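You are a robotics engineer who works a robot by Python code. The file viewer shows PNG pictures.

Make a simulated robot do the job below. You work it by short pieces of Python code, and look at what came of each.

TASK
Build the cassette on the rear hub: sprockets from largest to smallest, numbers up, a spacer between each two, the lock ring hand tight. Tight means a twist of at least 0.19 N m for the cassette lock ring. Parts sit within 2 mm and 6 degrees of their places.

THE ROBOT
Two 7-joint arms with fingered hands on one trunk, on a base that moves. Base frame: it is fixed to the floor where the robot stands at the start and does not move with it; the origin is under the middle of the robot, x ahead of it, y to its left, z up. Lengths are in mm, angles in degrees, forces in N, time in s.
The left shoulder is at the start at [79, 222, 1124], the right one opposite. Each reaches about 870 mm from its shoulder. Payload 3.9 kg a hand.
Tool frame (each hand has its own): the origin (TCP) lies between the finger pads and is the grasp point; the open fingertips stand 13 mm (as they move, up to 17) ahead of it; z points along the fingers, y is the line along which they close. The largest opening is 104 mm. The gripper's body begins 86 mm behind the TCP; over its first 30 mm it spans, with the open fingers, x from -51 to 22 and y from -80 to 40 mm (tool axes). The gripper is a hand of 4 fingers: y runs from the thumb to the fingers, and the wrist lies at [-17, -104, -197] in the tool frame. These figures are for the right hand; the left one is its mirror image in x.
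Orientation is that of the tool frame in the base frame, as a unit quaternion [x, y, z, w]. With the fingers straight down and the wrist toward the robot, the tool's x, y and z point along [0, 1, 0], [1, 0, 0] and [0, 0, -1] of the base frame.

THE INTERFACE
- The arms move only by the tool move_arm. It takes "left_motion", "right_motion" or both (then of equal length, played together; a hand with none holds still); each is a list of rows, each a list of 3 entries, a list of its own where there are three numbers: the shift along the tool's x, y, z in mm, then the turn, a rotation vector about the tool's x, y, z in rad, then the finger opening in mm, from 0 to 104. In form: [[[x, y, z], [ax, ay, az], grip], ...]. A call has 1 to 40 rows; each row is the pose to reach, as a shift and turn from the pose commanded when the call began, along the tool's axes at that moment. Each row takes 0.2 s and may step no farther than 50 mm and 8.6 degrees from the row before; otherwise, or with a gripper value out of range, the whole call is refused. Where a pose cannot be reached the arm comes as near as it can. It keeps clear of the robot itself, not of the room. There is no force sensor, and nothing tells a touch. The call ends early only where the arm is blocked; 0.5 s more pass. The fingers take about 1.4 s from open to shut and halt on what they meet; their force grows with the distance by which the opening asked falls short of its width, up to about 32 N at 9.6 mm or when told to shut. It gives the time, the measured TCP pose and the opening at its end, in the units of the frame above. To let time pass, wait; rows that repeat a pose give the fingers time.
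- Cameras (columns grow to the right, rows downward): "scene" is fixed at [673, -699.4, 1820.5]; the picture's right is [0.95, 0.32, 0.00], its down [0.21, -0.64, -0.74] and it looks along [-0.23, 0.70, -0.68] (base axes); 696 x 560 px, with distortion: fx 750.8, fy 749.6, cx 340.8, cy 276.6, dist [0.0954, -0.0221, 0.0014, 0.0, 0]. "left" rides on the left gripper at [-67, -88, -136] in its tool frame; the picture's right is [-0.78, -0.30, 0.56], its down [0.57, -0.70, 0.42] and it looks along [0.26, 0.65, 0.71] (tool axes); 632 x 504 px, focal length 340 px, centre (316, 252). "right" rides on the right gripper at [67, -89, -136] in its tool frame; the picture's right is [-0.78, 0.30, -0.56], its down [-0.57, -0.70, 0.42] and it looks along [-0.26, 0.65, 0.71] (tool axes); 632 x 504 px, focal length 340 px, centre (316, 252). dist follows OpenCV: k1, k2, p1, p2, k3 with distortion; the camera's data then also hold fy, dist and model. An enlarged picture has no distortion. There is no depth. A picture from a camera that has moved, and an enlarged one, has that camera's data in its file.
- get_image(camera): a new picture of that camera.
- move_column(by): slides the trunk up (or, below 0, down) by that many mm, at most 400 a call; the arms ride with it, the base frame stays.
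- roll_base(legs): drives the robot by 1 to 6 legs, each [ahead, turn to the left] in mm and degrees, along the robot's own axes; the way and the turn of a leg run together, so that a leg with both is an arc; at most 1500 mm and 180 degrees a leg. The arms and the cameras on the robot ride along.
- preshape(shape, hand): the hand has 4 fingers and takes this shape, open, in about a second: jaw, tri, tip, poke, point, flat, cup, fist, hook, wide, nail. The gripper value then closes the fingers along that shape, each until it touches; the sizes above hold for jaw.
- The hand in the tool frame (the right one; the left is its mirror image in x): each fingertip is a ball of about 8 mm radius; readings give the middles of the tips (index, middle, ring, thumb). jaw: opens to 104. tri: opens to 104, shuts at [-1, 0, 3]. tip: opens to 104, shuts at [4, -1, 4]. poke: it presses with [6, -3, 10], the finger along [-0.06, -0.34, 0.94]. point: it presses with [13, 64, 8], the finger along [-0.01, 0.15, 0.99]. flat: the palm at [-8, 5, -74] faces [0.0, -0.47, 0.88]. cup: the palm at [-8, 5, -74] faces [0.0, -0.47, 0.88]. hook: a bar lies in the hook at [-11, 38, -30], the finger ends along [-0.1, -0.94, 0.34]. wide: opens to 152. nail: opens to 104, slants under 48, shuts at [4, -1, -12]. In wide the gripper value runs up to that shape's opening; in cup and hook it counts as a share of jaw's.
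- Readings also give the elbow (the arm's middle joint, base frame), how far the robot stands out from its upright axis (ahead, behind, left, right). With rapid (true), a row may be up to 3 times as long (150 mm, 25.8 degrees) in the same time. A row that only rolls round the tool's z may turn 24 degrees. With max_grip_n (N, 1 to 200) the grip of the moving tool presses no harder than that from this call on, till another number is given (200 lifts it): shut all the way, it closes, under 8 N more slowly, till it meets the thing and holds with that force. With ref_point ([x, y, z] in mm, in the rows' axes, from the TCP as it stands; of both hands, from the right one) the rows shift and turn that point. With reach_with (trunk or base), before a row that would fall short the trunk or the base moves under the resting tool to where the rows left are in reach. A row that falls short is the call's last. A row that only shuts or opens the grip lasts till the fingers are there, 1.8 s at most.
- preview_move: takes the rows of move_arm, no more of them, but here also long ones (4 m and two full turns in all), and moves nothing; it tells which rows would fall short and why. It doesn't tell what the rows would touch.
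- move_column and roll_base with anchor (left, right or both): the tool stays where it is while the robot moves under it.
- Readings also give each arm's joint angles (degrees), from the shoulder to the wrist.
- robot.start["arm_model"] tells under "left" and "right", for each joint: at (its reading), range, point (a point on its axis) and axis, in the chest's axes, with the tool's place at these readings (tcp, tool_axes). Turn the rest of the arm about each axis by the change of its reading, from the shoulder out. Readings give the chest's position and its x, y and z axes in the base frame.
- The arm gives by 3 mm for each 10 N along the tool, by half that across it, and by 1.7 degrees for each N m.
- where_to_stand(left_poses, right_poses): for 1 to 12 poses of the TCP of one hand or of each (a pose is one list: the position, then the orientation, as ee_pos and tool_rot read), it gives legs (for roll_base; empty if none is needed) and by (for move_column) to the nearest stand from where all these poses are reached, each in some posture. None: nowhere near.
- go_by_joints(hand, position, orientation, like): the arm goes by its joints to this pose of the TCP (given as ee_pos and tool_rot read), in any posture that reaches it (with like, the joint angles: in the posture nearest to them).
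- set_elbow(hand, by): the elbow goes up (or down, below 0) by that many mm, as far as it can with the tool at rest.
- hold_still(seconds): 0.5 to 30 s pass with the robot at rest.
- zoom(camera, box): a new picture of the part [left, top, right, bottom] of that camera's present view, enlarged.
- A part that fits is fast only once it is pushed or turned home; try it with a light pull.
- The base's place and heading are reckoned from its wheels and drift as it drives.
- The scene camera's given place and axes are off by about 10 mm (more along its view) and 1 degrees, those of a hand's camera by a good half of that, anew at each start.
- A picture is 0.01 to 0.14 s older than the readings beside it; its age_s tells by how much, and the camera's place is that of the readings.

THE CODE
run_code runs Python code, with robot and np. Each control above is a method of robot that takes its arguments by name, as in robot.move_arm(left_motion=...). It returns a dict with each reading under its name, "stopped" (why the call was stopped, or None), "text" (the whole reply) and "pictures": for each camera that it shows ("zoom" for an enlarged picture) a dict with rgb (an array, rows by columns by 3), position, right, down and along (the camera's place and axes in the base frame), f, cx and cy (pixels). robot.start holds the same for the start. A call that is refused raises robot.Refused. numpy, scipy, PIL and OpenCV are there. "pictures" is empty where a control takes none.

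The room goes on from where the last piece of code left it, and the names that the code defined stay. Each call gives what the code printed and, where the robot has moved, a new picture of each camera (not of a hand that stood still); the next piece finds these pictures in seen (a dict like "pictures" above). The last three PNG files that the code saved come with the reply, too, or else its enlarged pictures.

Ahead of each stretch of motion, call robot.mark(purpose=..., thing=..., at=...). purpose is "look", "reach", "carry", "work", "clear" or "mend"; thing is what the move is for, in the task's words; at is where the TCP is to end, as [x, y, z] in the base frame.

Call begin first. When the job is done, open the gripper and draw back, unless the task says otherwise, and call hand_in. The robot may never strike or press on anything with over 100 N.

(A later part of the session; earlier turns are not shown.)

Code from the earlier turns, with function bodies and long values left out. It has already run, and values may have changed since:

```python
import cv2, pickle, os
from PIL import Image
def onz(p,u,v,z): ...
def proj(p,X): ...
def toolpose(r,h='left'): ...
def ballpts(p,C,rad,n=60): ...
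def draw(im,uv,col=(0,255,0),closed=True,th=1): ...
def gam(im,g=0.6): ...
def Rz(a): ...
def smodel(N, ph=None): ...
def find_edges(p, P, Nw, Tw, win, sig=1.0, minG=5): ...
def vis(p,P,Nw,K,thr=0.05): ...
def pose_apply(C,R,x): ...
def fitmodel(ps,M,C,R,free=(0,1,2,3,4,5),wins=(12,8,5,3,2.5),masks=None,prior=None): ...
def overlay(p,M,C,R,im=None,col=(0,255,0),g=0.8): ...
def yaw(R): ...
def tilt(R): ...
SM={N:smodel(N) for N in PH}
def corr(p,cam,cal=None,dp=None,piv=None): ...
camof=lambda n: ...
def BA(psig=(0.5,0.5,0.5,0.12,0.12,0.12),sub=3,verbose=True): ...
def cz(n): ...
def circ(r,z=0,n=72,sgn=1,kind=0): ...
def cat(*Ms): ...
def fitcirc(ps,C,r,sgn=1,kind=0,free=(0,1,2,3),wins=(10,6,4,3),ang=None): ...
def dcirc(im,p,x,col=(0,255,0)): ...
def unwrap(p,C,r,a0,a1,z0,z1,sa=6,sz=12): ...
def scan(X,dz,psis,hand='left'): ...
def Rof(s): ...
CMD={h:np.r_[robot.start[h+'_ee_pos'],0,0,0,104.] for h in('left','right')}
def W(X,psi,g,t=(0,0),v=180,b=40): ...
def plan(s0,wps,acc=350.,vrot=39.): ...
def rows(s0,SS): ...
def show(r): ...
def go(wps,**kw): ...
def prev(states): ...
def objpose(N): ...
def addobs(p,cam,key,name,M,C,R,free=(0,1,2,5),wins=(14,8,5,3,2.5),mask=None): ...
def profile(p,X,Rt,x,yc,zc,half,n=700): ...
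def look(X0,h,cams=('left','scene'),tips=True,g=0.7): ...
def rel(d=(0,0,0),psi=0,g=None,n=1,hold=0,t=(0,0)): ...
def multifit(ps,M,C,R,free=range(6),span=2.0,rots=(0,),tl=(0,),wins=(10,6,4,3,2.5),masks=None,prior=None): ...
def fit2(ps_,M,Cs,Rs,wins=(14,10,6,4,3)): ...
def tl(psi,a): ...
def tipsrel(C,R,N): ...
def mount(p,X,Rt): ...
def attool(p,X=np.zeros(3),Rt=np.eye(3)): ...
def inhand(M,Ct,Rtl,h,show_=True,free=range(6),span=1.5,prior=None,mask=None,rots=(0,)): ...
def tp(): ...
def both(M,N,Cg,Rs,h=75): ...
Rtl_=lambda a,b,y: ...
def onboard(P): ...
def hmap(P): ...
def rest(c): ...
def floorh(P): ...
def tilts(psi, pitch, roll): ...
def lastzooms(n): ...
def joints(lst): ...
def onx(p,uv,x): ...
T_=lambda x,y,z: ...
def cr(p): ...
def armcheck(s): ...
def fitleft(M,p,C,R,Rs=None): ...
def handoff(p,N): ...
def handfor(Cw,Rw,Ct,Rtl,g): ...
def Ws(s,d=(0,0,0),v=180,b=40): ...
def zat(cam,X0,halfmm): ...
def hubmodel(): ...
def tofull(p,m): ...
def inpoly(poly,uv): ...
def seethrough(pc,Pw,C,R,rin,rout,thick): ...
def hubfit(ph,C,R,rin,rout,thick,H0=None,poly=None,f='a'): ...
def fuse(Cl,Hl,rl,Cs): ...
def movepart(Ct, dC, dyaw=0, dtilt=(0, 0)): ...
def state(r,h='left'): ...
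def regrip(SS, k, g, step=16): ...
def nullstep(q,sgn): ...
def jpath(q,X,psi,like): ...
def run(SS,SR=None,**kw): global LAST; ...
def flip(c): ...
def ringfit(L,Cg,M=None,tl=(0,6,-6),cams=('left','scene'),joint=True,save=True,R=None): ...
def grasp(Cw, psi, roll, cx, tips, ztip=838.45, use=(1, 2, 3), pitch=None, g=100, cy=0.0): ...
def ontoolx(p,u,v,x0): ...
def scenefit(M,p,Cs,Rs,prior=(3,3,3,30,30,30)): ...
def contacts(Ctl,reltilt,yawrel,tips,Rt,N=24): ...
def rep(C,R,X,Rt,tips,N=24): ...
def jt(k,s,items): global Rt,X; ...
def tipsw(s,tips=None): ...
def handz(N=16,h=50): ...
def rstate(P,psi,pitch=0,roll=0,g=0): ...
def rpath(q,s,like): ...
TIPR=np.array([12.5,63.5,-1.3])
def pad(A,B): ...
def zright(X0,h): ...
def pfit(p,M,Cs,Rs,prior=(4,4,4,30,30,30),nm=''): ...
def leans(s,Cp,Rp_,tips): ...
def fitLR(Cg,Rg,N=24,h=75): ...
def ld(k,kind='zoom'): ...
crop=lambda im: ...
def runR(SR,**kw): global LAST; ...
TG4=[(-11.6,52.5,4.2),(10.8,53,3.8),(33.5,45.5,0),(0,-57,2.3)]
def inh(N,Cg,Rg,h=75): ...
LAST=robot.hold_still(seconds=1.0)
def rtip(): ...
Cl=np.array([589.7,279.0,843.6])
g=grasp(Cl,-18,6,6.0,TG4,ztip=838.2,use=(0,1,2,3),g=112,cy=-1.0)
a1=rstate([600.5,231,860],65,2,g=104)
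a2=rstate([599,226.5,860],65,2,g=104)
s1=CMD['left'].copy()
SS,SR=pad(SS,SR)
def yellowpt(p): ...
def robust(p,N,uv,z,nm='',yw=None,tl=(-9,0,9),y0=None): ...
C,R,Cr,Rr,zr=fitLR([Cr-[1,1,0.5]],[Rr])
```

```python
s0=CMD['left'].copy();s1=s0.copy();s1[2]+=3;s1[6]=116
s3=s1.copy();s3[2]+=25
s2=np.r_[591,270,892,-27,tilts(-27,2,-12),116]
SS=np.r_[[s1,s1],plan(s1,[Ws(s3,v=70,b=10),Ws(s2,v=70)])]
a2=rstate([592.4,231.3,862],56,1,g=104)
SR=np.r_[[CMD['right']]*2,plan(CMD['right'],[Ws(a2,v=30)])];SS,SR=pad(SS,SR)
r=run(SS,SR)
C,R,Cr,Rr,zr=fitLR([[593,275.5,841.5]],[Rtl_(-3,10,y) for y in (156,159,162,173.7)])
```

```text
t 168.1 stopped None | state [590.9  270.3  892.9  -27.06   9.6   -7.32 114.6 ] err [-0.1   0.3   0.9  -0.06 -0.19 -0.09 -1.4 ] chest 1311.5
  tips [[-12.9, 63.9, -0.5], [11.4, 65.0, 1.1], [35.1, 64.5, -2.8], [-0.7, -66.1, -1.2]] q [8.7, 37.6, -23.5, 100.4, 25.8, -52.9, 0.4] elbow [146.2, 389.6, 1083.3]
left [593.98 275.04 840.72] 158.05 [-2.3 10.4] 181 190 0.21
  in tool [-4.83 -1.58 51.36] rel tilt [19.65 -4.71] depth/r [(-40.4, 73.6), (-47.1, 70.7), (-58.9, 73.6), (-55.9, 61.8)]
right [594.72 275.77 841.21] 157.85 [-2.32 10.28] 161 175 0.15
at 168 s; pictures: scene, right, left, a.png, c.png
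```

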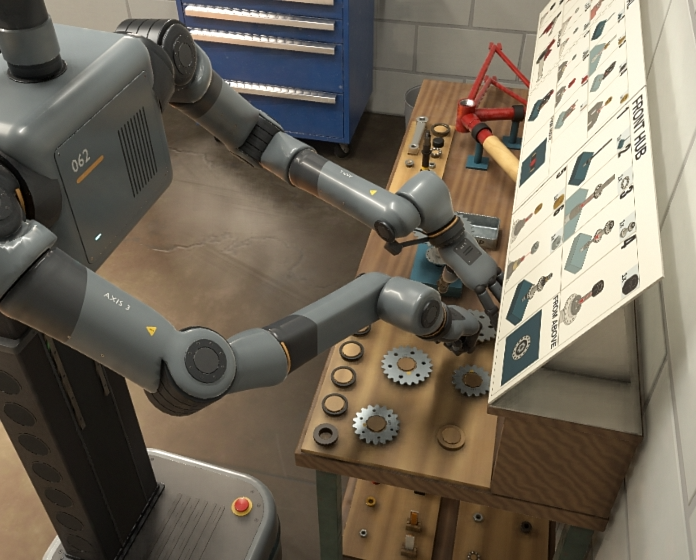

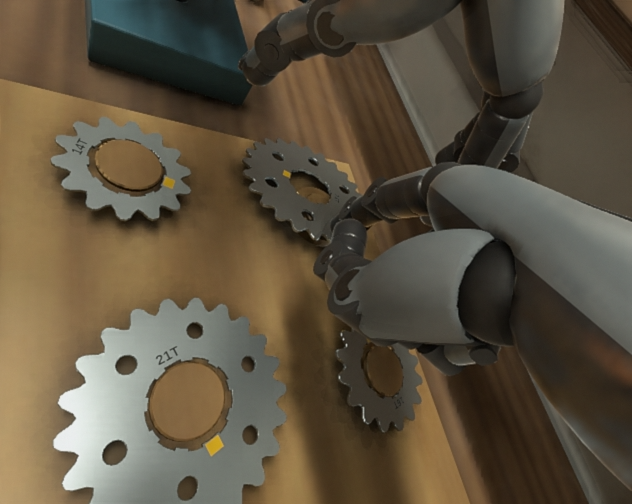

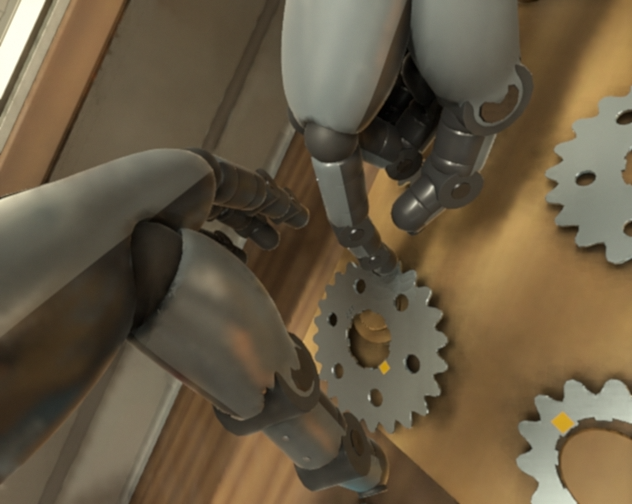

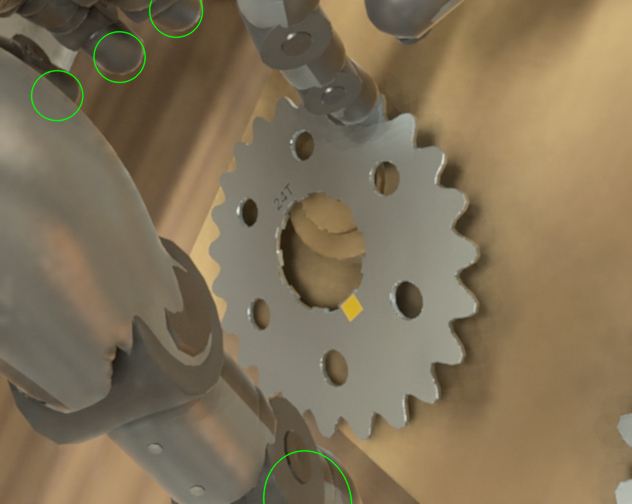

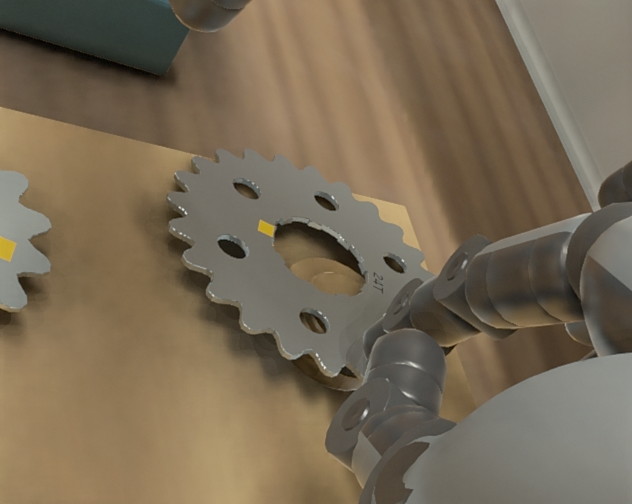

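```python
b4=rstate([593.0,231.8,857],56,1,g=104);b5=rstate([593.0,231.3,844.0],56,1,g=104)
robot.mark(purpose='work',thing='24T sprocket',at=b5[:3].round(0).tolist())
r=runR(plan(CMD['right'],[Ws(b4,v=25,b=2),Ws(b5,v=10)]))
C,R,Cr,Rr,zr=fitLR([[593.6,273.5,853],[593.6,274.5,848],[593.6,272.5,857]],[Rtl_(-4,-14,158),Rtl_(-2,-6,158),Rtl_(-8,-20,158)]);print(rtip())
```

```text
t 170.1 right err [  -0.27    0.31    2.31   -0.19    0.68   -0.38 -104.  ] [12.4, 64.1, 0.7]
left [593.07 275.64 847.52] 160.48 [-4.3  -8.21] 156 161 0.22
  in tool [-3.31 -2.41 44.7 ] rel tilt [2.56 2.05] depth/r [(-47.1, 65.7), (-46.6, 67.0), (-51.5, 74.5), (-43.7, 65.3)]
right [593.66 276.25 849.14] 160.53 [-4.18 -8.1 ] 168 177 0.2
[593.63 231.68 842.89]
at 170 s; pictures: scene, right, a.png, c.png
```

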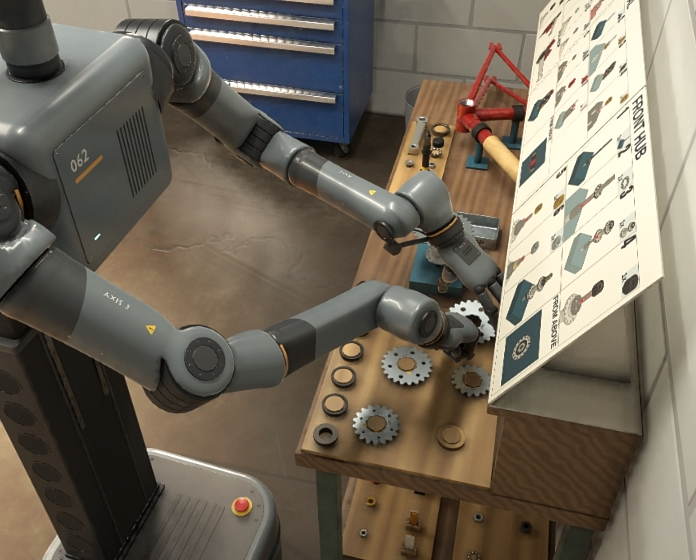

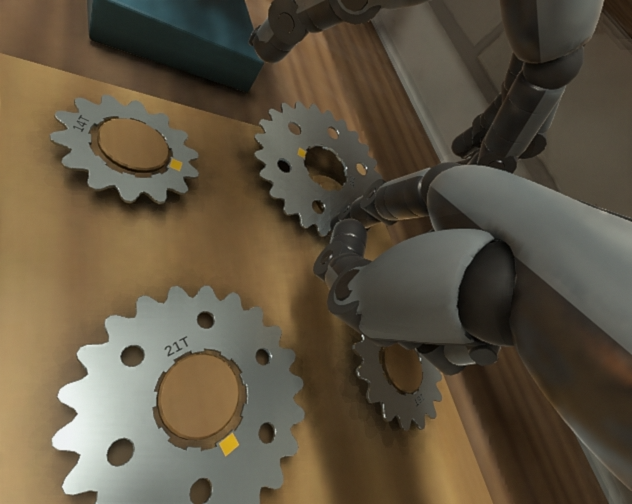

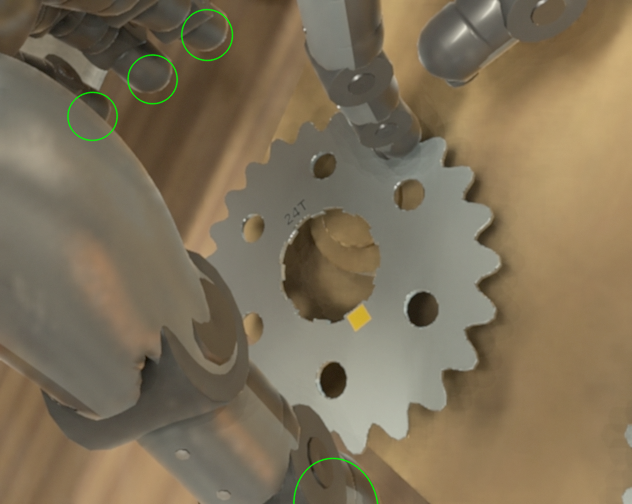

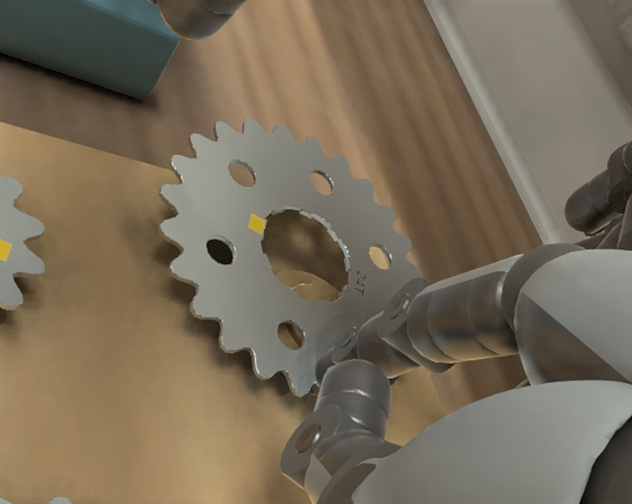

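```python
a1=rstate([593.5,230.5,860],58,1,g=104);a2=rstate([601,229.5,861],63,1,g=104)
r=runR(plan(CMD['right'],[Ws(a1,v=30,b=3),Ws(a2,v=30)]))
C,R,Cr,Rr,zr=fitLR([[593.5,275.5,841.3]],[Rtl_(-3,10,y) for y in (158,160.5,163)]);print(rtip())
z5=zat('left',np.array([600,232,854.]),24);pl=corr(attool(z5,*tp()),'left');im=gam(z5['rgb'],0.7);draw(im,ballpts(pl,rtip(),7.2));Image.fromarray(overlay(pl,SM[24],C,R,im)).save('a.png')
```

```text
t 172.1 right err [   0.68    0.02    0.41    0.18   -0.11   -0.2  -104.  ] [12.6, 62.8, 0.2]
left [592.15 275.6  840.97] 161.06 [-2.73 10.24] 186 193 0.19
  in tool [-4.83 -3.28 51.02] rel tilt [19.06 -5.17] depth/r [(-39.6, 75.3), (-46.1, 72.8), (-57.7, 75.9), (-56.1, 59.6)]
right [594.78 277.66 841.41] 160.86 [-2.83  9.94] 166 175 0.14
[600.41 229.   859.43]
at 172 s; pictures: scene, right, c.png, a.png
```

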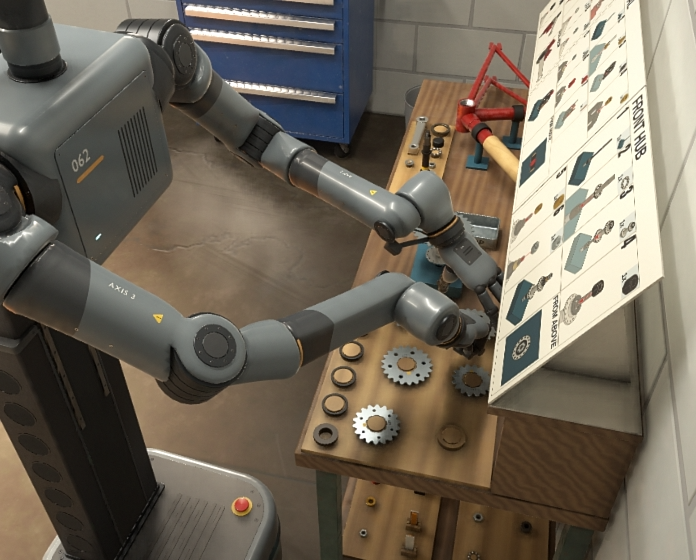

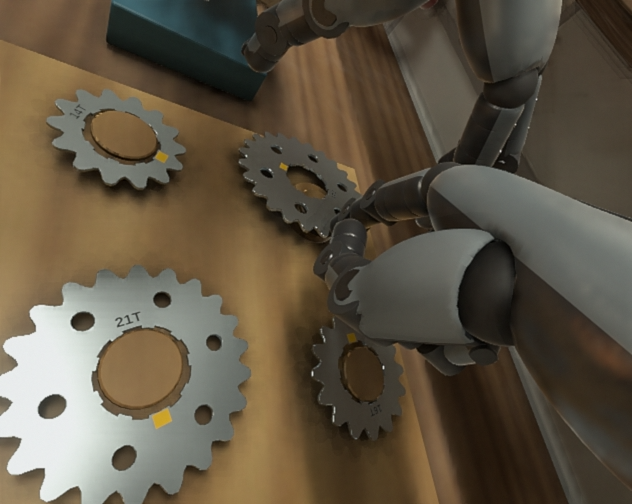

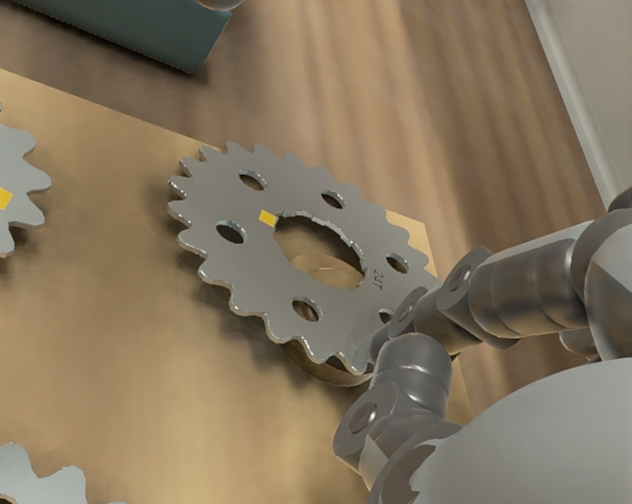

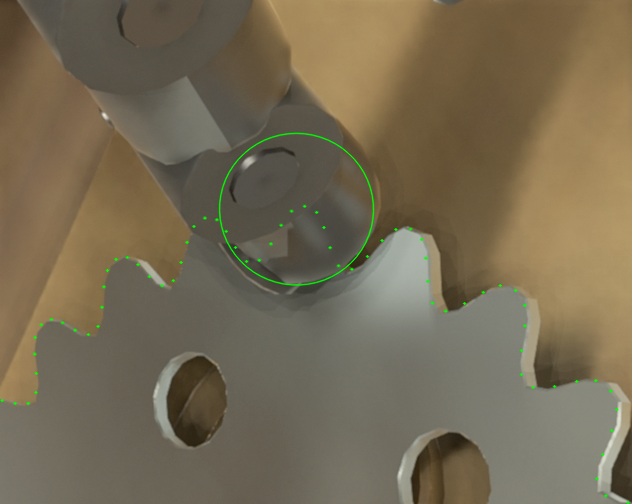

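```python
b4=rstate([601.7,231.3,858],63,1,g=104);b5=rstate([601.7,231.0,848.0],63,1,g=104)
r=runR(plan(CMD['right'],[Ws(b4,v=15,b=1),Ws(b5,v=10)]))
C,R,Cr,Rr,zr=fitLR([[592.6,273.5,853],[592.6,274.5,848],[592.6,272.5,857]],[Rtl_(1,-14,161),Rtl_(0,-6,161),Rtl_(1,-22,161)]);print(rtip())
```

```text
t 174.0 right err [  -0.12   -0.38    1.51    0.04    0.23   -0.29 -104.  ] [12.6, 62.8, 0.2]
left [592.38 275.72 843.46] 160.99 [ 0.14 -0.14] 158 167 0.25
  in tool [-4.21 -3.11 48.61] rel tilt [11.52  2.21] depth/r [(-48.9, 67.7), (-52.3, 66.4), (-60.8, 71.1), (-47.0, 65.2)]
right [592.85 277.32 843.61] 160.85 [ 0.05 -0.26] 166 171 0.13
[601.26 230.45 846.82]
at 174 s; pictures: scene, right, a.png, c.png
```

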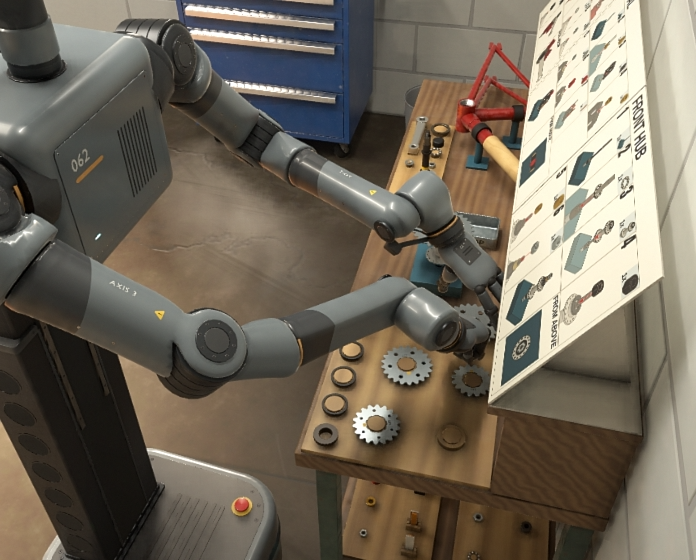

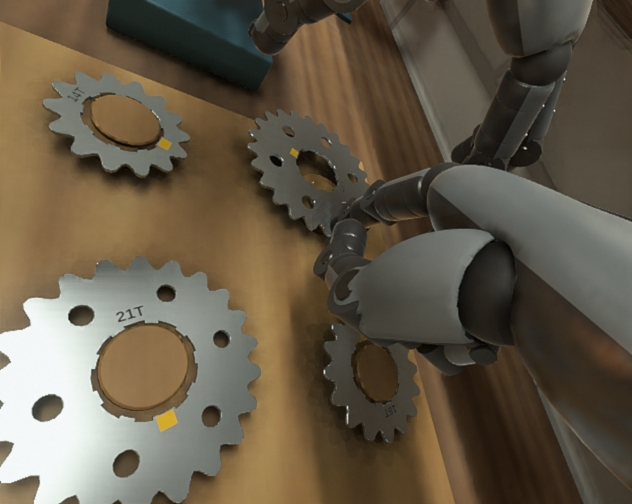

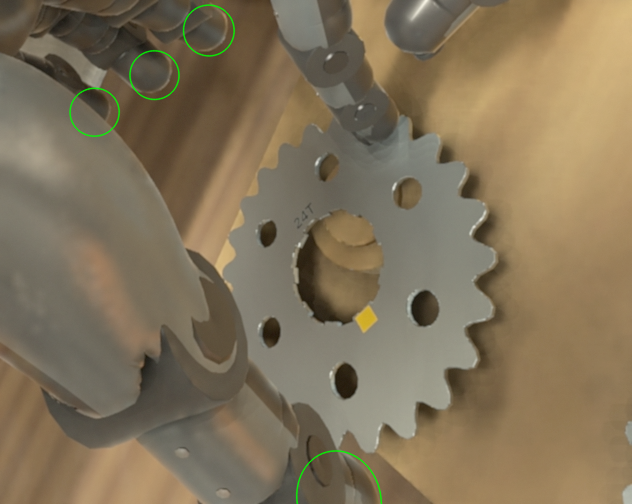

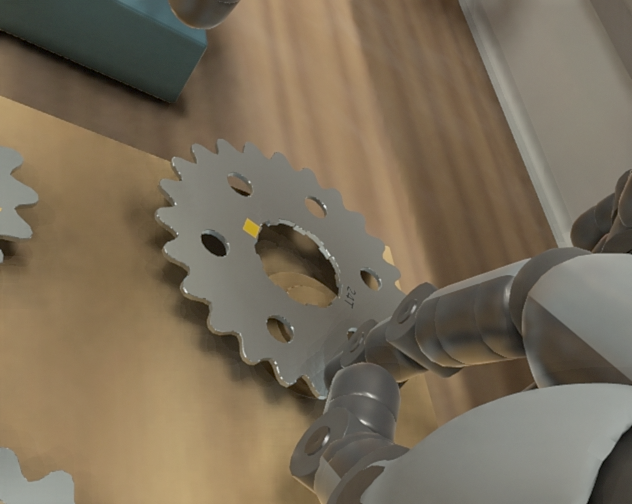

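```python
b5=CMD['right'].copy();b5[2]-=3.6;b5[1]-=1.8
r=runR(plan(CMD['right'],[Ws(b5,v=7)]))
C,R,Cr,Rr,zr=fitLR([[592.6,273.5,853],[592.6,274.5,848],[592.6,272.5,857]],[Rtl_(1,-14,161),Rtl_(0,-6,161),Rtl_(1,-22,161)]);print(rtip())
```

```text
t 175.1 right err [   0.38    0.32    3.11    0.04    0.51   -0.59 -104.  ] [13.3, 64.4, -1.0]
left [592.08 275.86 844.06] 161.89 [ 0.29 -0.88] 154 165 0.23
  in tool [-4.1  -3.41 48.02] rel tilt [10.95  2.69] depth/r [(-49.0, 67.5), (-52.2, 66.3), (-60.5, 71.2), (-46.0, 65.2)]
right [594.29 278.12 844.89] 161.77 [-0.03 -1.25] 167 179 0.15
[601.33 230.36 844.86]
at 175 s; pictures: scene, right, a.png, c.png
```

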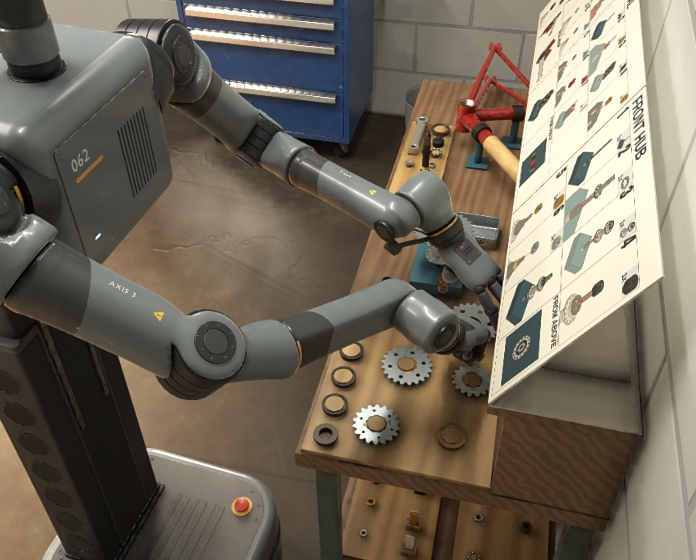

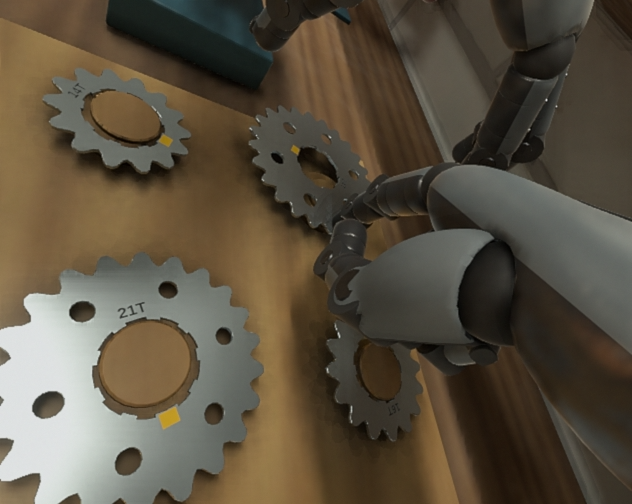

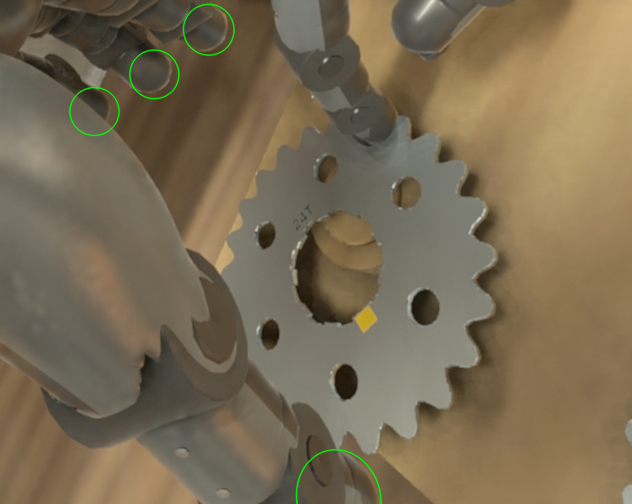

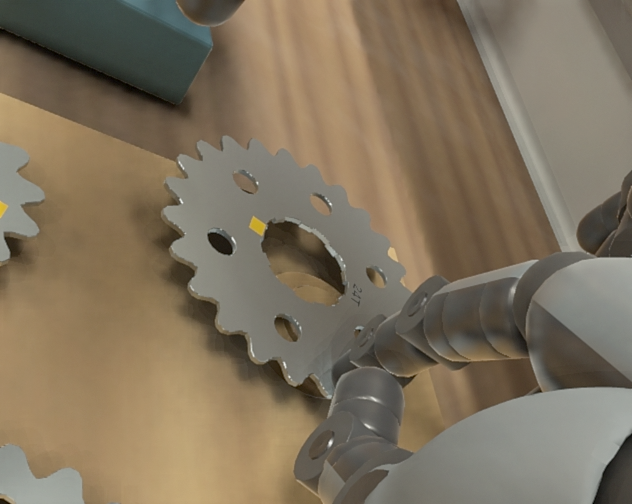

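```python
import inspect
from PIL import Image
ims=[]
for c in ['scene','left','right']:
    r=robot.get_image(camera=c); seen[c]=r['pictures'][c]
    Image.fromarray(r['pictures'][c]['rgb']).save(f'/tmp/now_{c}.png')
print(r['text'])
```

```text
taken
at 175 s; pictures: now_scene.png, now_left.png, now_right.png
```

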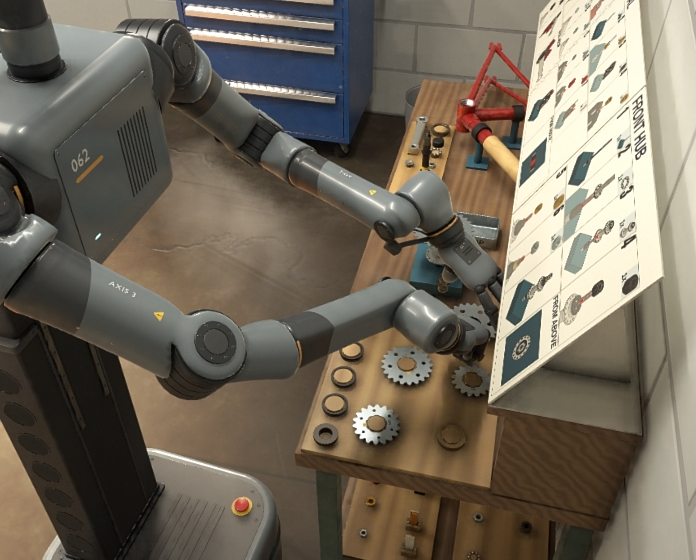

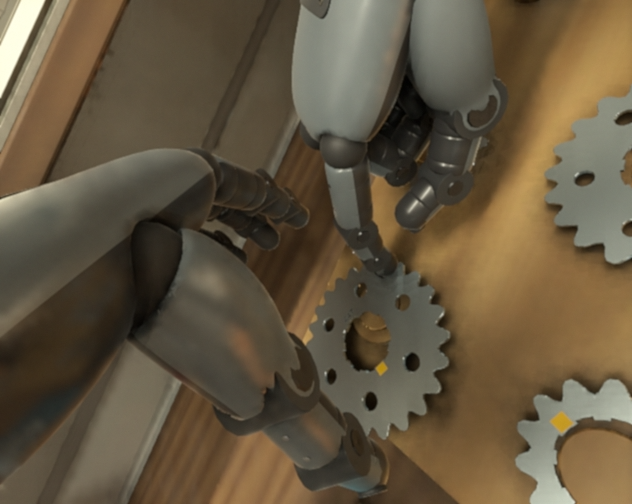

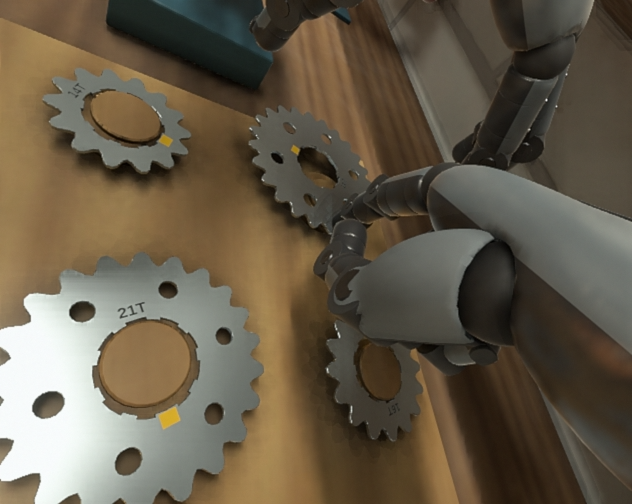

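```python
X0=np.array([598,245,843.])
a=zat('left',X0,45);Image.fromarray(gam(a['rgb'],0.55)).save('a.png')
b=zright(X0,45);Image.fromarray(gam(b['rgb'],0.55)).save('b.png')
c=zat('scene',np.array([570,290,843.]),130);Image.fromarray(gam(c['rgb'],0.6)).save('c.png')
for h in ['left','right']:
    print(h,[(j['range']) for j in robot.start['arm_model'][h]['joints']] if 'joints' in robot.start['arm_model'][h] else robot.start['arm_model'][h])
```

```text
left {'at': [25.89, 64.73, 26.67, 123.31, 71.97, -115.04, 27.16], 'range': [[-66.0, 170.0], [-23.0, 147.0], [-147.0, 147.0], [2.0, 144.0], [-164.0, 164.0], [-115.0, 115.0], [-172.0, 172.0]], 'point': [[69.8, 153.4, 0.1], [78.8, 222.3, 2.1], [104.4, 299.0, -29.3], [183.7, 480.6, -80.3], [244.2, 458.9, 12.7], [356.8, 417.8, 220.3], [389.9, 417.8, 176.4]], 'axis': [[0.0001, -0.9553, -0.2956], [0.8995, -0.1291, 0.4174], [-0.2949, -0.8843, 0.362], [0.6918, -0.4589, -0.5575], [-0.389, 0.4137, -0.8231], [-0.3645, -0.8897, -0.2749], [-0.602, -0.0002, 0.7985]], 'slides': [False, False, False, False, False, False, False], 'tcp': [461.3, 401.0, 23.8], 'tool_axes': [[-0.0001, 1.0, 0.0001], [1.0, 0.0001, 0.0002], [0.0002, 0.0001, -1.0]]}
right {'at': [81.6, 40.15, -42.17, 119.12, 63.31, -114.5, 79.98], 'range': [[-66.0, 170.0], [-23.0, 147.0], [-147.0, 147.0], [2.0, 144.0], [-164.0, 164.0], [-115.0, 115.0], [-172.0, 172.0]], 'point': [[69.8, -153.7, 0.1], [90.1, -218.0, 16.8], [169.1, -253.8, 15.7], [364.5, -313.6, 27.3], [380.2, -215.0, 80.5], [400.2, -18.2, 216.0], [433.3, -18.2, 172.0]], 'axis': [[-0.0001, -0.9554, 0.2954], [-0.146, -0.2922, -0.9451], [0.9109, -0.4124, -0.0132], [-0.188, -0.4433, 0.8764], [-0.1224, 0.896, 0.4269], [0.7862, -0.175, 0.5927], [0.6019, -0.0002, -0.7985]], 'slides': [False, False, False, False, False, False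, False], 'tcp': [504.7, -1.4, 19.4], 'tool_axes': [[0.0009, 1.0, 0.0005], [1.0, -0.0009, 0.0001], [0.0001, 0.0005, -1.0]]}
at 175 s; pictures: a.png, b.png, c.png
```

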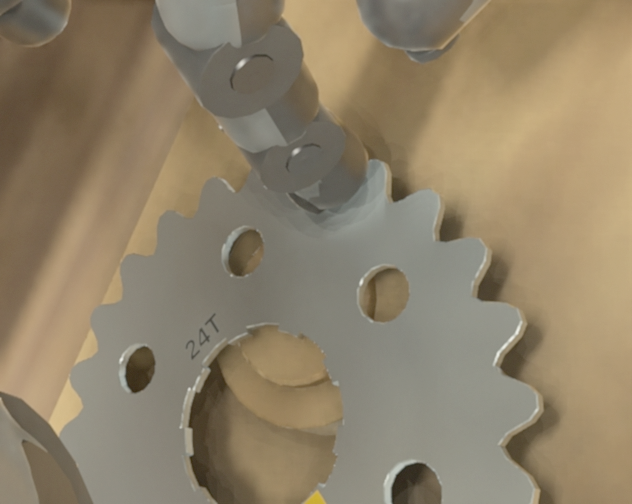

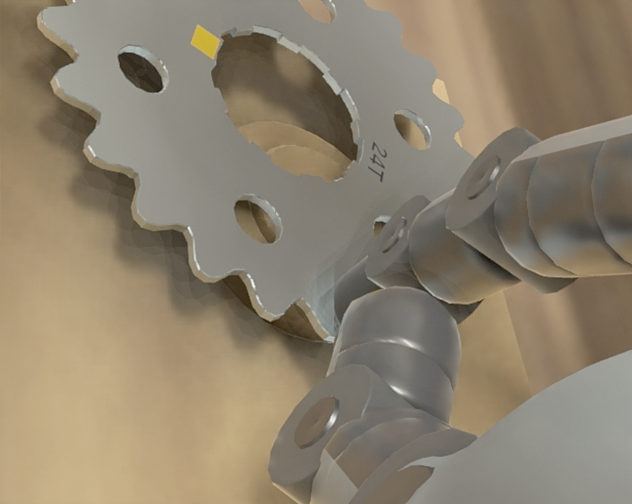

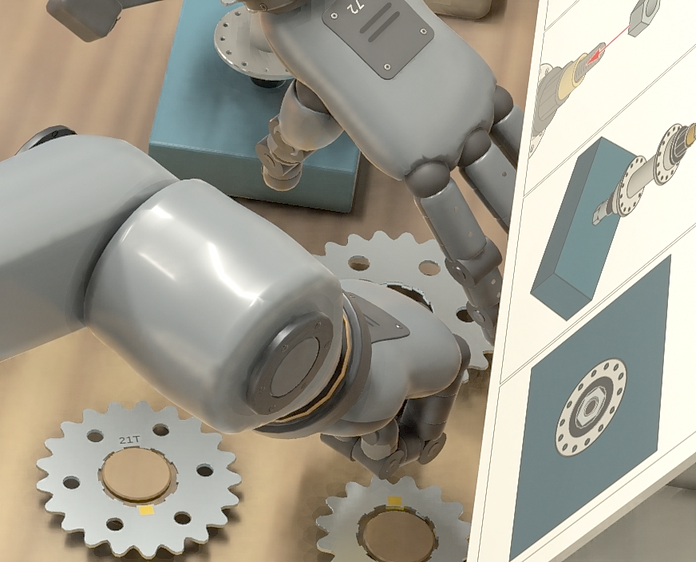

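```python
C,R,Cr,Rr,zr=fitLR([np.array([592.2,276,844.3])],[Rtl_(0,0,161.9)])
X,Rt=tp()
a=zat('left',np.array([600,235,845.]),22);pa=corr(attool(a,X,Rt),'left')
Xr,Rr_=toolpose(LAST,'right');tipr=Xr+Rr_@np.array(LAST['right_fingertips'][0]);print('tip',tipr)
im=gam(a['rgb'],0.5);draw(im,ballpts(pa,tipr,7.2))
t=np.linspace(0,2*np.pi,80)
for r_,z_,col in((14.5,842.4,(255,0,0)),(21.8,839,(0,0,255))):
    draw(im,proj(pa,np.c_[598.3+r_*np.cos(t),256.8+r_*np.sin(t),np.full(80,z_)]),col)
Image.fromarray(im).save('a.png')
b=zright(np.array([598,235,843.]),25);pb=corr(b,'right');im=gam(b['rgb'],0.5);draw(im,ballpts(pb,tipr,7.2))
for r_,z_,col in((14.5,842.4,(255,0,0)),(21.8,839,(0,0,255))):
    draw(im,proj(pb,np.c_[598.3+r_*np.cos(t),256.8+r_*np.sin(t),np.full(80,z_)]),col)
Image.fromarray(im).save('b.png')
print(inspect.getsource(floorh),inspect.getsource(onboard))
```

```text
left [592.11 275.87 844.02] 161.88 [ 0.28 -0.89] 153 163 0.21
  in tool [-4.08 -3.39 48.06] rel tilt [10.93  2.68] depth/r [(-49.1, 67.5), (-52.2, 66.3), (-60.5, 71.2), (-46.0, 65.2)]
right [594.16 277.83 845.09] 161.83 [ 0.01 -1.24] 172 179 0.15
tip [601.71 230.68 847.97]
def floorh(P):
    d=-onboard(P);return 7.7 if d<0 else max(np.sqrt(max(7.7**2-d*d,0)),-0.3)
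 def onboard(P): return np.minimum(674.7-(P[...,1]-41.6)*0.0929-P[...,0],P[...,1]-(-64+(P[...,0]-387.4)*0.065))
at 175 s; pictures: c.png, a.png, b.png
```

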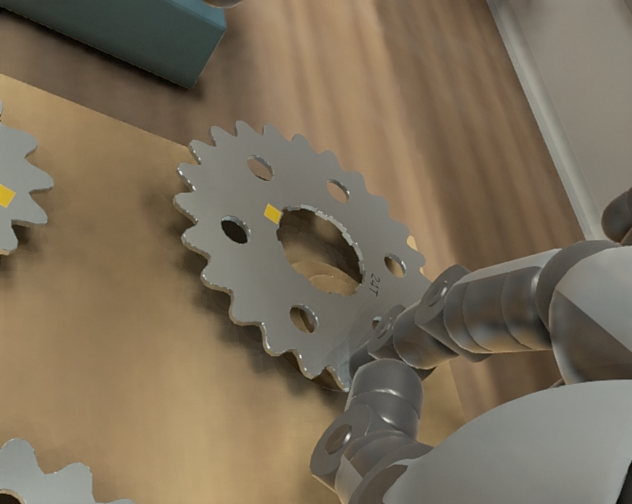

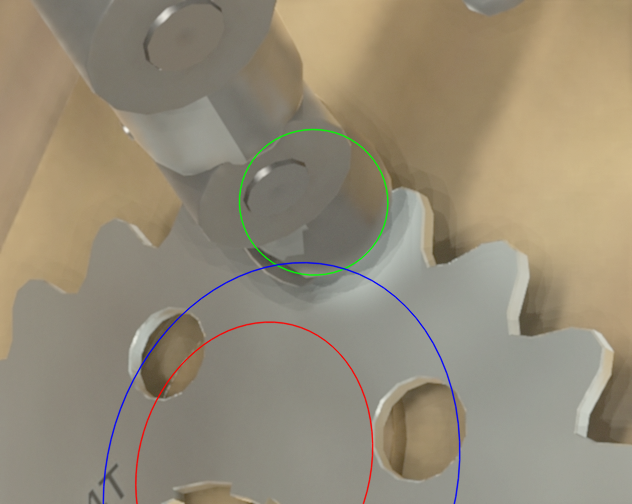

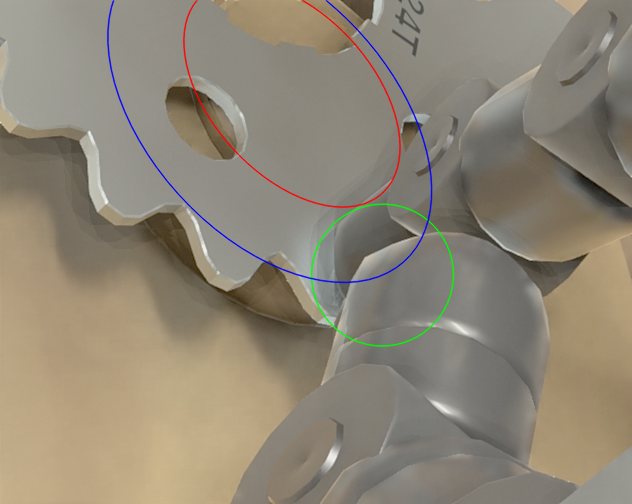

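```python
def rinfo():
    Xr,Rr_=toolpose(LAST,'right');t=Xr+Rr_@np.array(LAST['right_fingertips'][0]);print('right tip read',t,'cmd',CMD['right'][:3]+Rof(CMD['right'])@TIPR);return t
robot.mark(purpose='mend',thing='24T sprocket',at=(CMD['right'][:3]+[0,0,4]).tolist())
s=CMD['right'].copy();s[2]+=4
runR(plan(CMD['right'],[Ws(s,v=30)]))
t=rinfo()
C,R,Cr,Rr,zr=fitLR([np.array([592.2,276,844.]),np.array([592.2,276,842.5])],[Rtl_(0,0,161.9),Rtl_(-1,5,161.9)])
q=R.T@(t-C);print('tip over plate',q[2],'r',np.hypot(*q[:2]))
X,Rt=tp()
a=zat('left',np.array([600,235,845.]),22);pa=corr(attool(a,X,Rt),'left')
im=gam(a['rgb'],0.5);draw(im,ballpts(pa,t,7.2));Image.fromarray(im).save('a.png')
```

```text
t 176.0 right err [ 0.08  1.22  1.71 -0.07  0.2  -0.4  -8.  ] [13.0, 61.9, 0.1]
right tip read [600.69 229.22 849.01] cmd [601.7 229.2 848.4]
left [594.53 275.07 843.65] 157.32 [ 0.17 -0.18] 154 163 0.22
  in tool [-3.79 -0.89 48.59] rel tilt [11.5   2.26] depth/r [(-48.8, 65.7), (-52.1, 64.1), (-60.7, 68.9), (-46.8, 67.5)]
right [595.31 276.44 844.22] 157.1 [ 0.02 -0.29] 167 176 0.17
tip over plate 5.5270434752754145 r 46.23827079867918
at 176 s; pictures: scene, c.png, a.png
```

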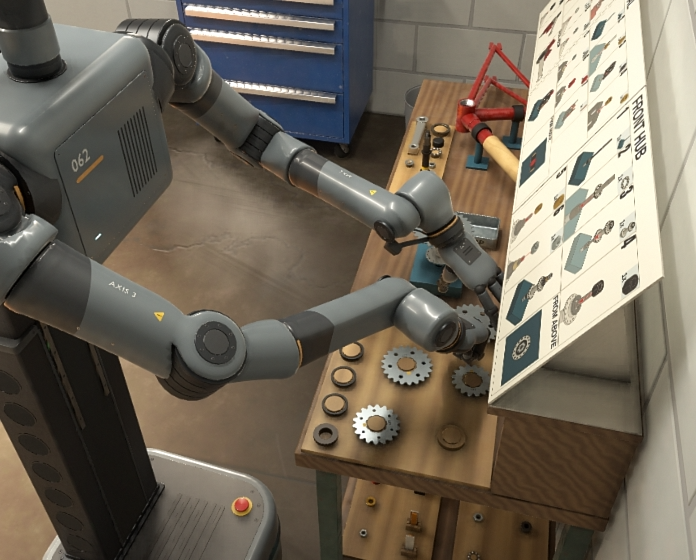

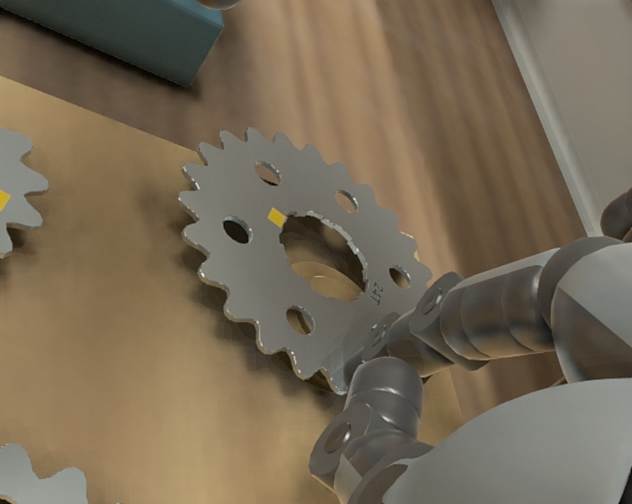

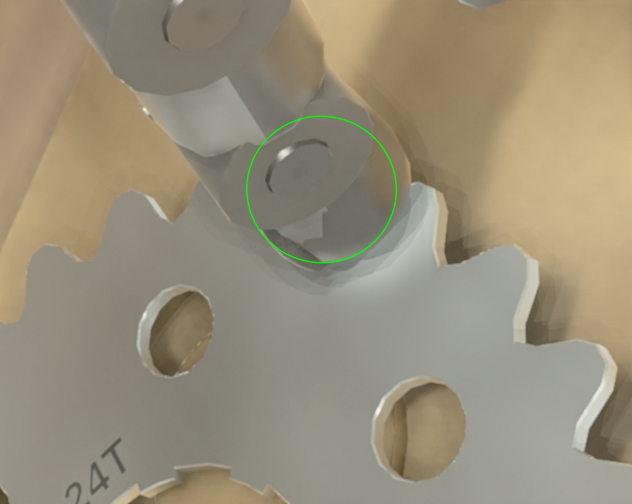

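```python
s=rstate([595.5,223.6,846.8],63,1,0,104)
robot.mark(purpose='mend',thing='24T sprocket',at=s[:3].tolist())
s1=CMD['right'].copy();s1[2]-=1.6
runR(plan(CMD['right'],[Ws(s1,v=25,b=1),Ws(s,v=25)]))
t=rinfo()
Cs=[np.array(c) for c in([598,270,845.],[596,274,843.5],[600,270,847.],[595,275,841.])]
C,R,Cr,Rr,zr=fitLR(Cs,[Rtl_(a,b,y) for y in(157,147,140) for a,b in((0,0),(0,-8),(-2,10))])
q=R.T@(t-C);print('tip over plate',q[2],'r',np.hypot(*q[:2]))
```

```text
t 177.0 right err [-1.12  0.52  0.31  0.04  0.42  0.02 -8.  ] [13.0, 61.9, 0.1]
right tip read [593.17 222.95 846.12] cmd [595.5 223.6 846.8]
left [599.53 271.3  848.36] 151.07 [-3.44 -0.41] 53 72 0.87
  in tool [-3.93  5.45 43.98] rel tilt [ 9.69 -0.85] depth/r [(-41.4, 61.3), (-44.0, 60.7), (-51.8, 67.2), (-46.1, 71.0)]
right [592.78 266.56 848.7 ] 148.25 [-7.43  0.42] 44 56 0.57
tip over plate -1.505613847058748 r 48.796725901252735
at 177 s; pictures: scene, right, a.png, c.png
```

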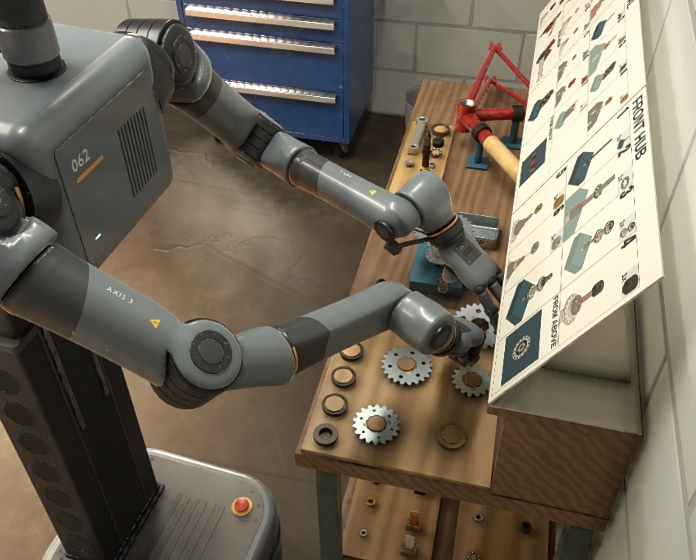

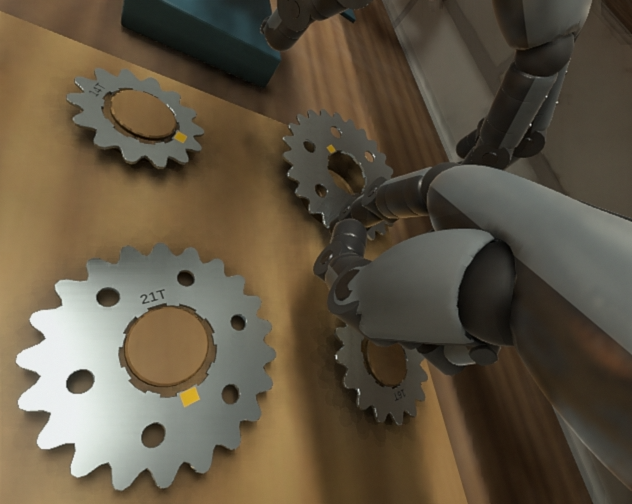

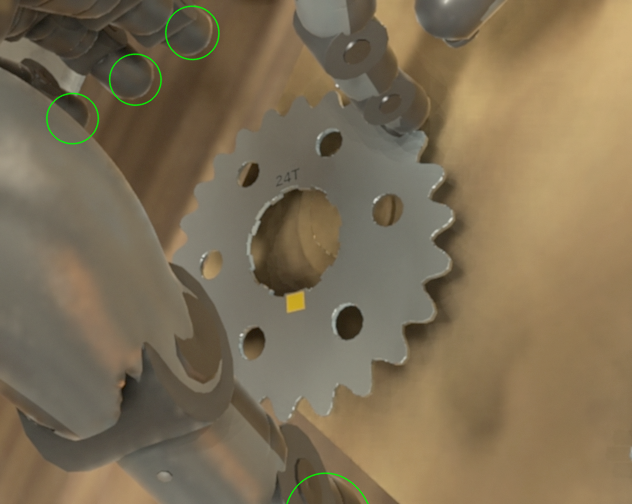

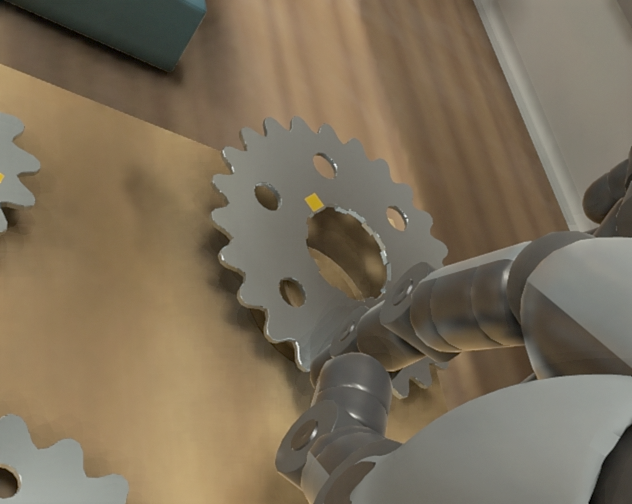

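```python
def fit24(Cg,N=24,zs=(0,3,-3),tls=((0,0),(-3,-8),(-5,-14),(-7,-20),(-2,10)),uv=None,h=75,yw=None):
    X,Rt=tp();L=look(Cg,h,('left',));p=corr(attool(L['left'],X,Rt),'left')
    uv=proj(p,np.array(Cg,float))[0] if uv is None else uv
    best=None
    for dz in zs:
        c0=onz(p,*uv,Cg[2]+dz)
        if yw is None:
            ys=[(onz(p,*u,Cg[2]+dz)-c0)[:2] for u,a in yellowpt(p)];ys=[y for y in ys if 13<np.hypot(*y)<28];y0=np.degrees(np.arctan2(ys[0][1],ys[0][0]))
        else: y0=yw
        for a,b in tls:
            c,r_,i=fitmodel([p],SM[N],c0,Rtl_(a,b,y0),wins=(16,12,8,5,3),prior=(4,4,4,30,30,30))
            if best is None or i['inl']>best[2]['inl']: best=(c,r_,i)
    c,r_,i=best;print('left',c,round(yaw(r_),1),tilt(r_),i['inl'],i['n'],i['med'])
    Image.fromarray(overlay(p,SM[N],c,r_,g=0.7)).save('a.png');return c,r_
C,R=fit24(np.array([598,270,848.]),uv=(295,241))
zr=zright(C,70);Cr,Rr=pfit(corr(zr,'right'),SM[24],[C,C+[1.5,1,0.6]],[R],nm='right')
Image.fromarray(overlay(corr(zr,'right'),SM[24],Cr,Rr,g=0.7)).save('c.png')
q=R.T@(t-C);print('tip over plate',q[2],'r',np.hypot(*q[:2]))
```

```text
left [607.15 270.84 847.72] 135.1 [-0.79 -7.71] 164 174 0.24
right [609.35 273.09 848.36] 134.84 [-0.9  -7.78] 165 168 0.21
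tip over plate 5.048382626241154 r 49.656409518741725
at 177 s; pictures: a.png, c.png
```

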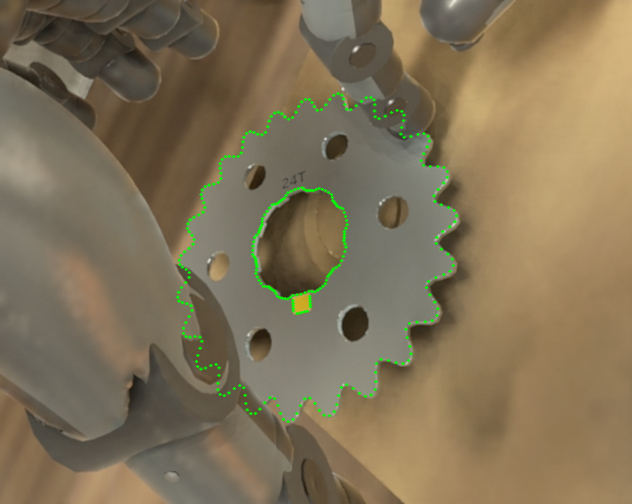

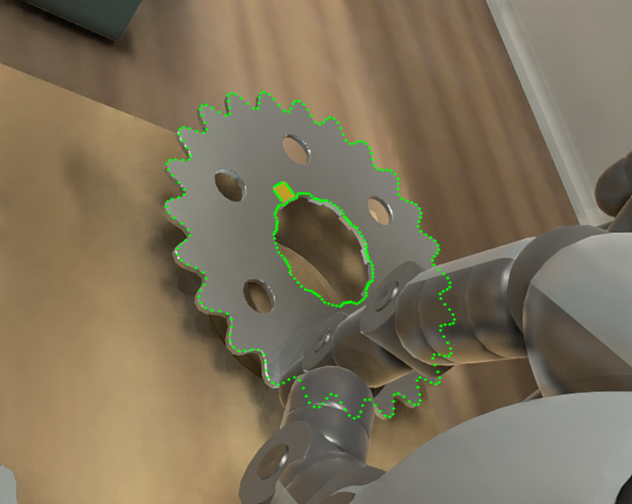

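```python
pz=corr(zr,'right')
print('wall base',onz(pz,455,0,822.6),onz(pz,580,222,822.6),'board left edge',onz(pz,0,63,830.7),onz(pz,168,131,830.7),'far edge',onz(pz,440,390,830.7),onz(pz,441,400,830.7))
s=rstate([595.8,225.0,841.8],63,1,0,104)
robot.mark(purpose='work',thing='24T sprocket',at=s[:3].tolist())
runR(plan(CMD['right'],[Ws(s,v=15)]))
t=rinfo()
C,R=fit24(np.array([607,270,854.]),tls=((0,-14),(1,-20),(2,-24),(-1,-8)))
seen['right']=robot.get_image(camera='right')['pictures']['right']
zr=zright(C,70);Cr,Rr=pfit(corr(zr,'right'),SM[24],[C,C+[2,2,0.6]],[R],nm='right')
Image.fromarray(overlay(corr(zr,'right'),SM[24],Cr,Rr,g=0.7)).save('c.png')
q=R.T@(t-C);print('tip over plate',q[2],'r',np.hypot(*q[:2]))
```

```text
wall base [771.99 542.83 822.6 ] [818.82 399.62 822.6 ] board left edge [520.99 313.74 830.7 ] [571.68 316.92 830.7 ] far edge [667.46 252.48 830.7 ] [666.76 248.52 830.7 ]
t 178.2 right err [-0.12 -1.28  2.51  0.04  0.53 -0.   -8.  ] [12.9, 59.6, 0.8]
right tip read [593.52 220.47 842.69] cmd [595.8 225.  841.8]
left [607.27 268.84 854.86] 121.5 [ -2.77 -21.06] 117 141 0.26
right [608.58 268.36 855.79] 121.29 [ -2.74 -21.3 ] 113 144 0.24
tip over plate 7.134756127052059 r 51.243022562218215
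at 178 s; pictures: scene, right, a.png, c.png
```

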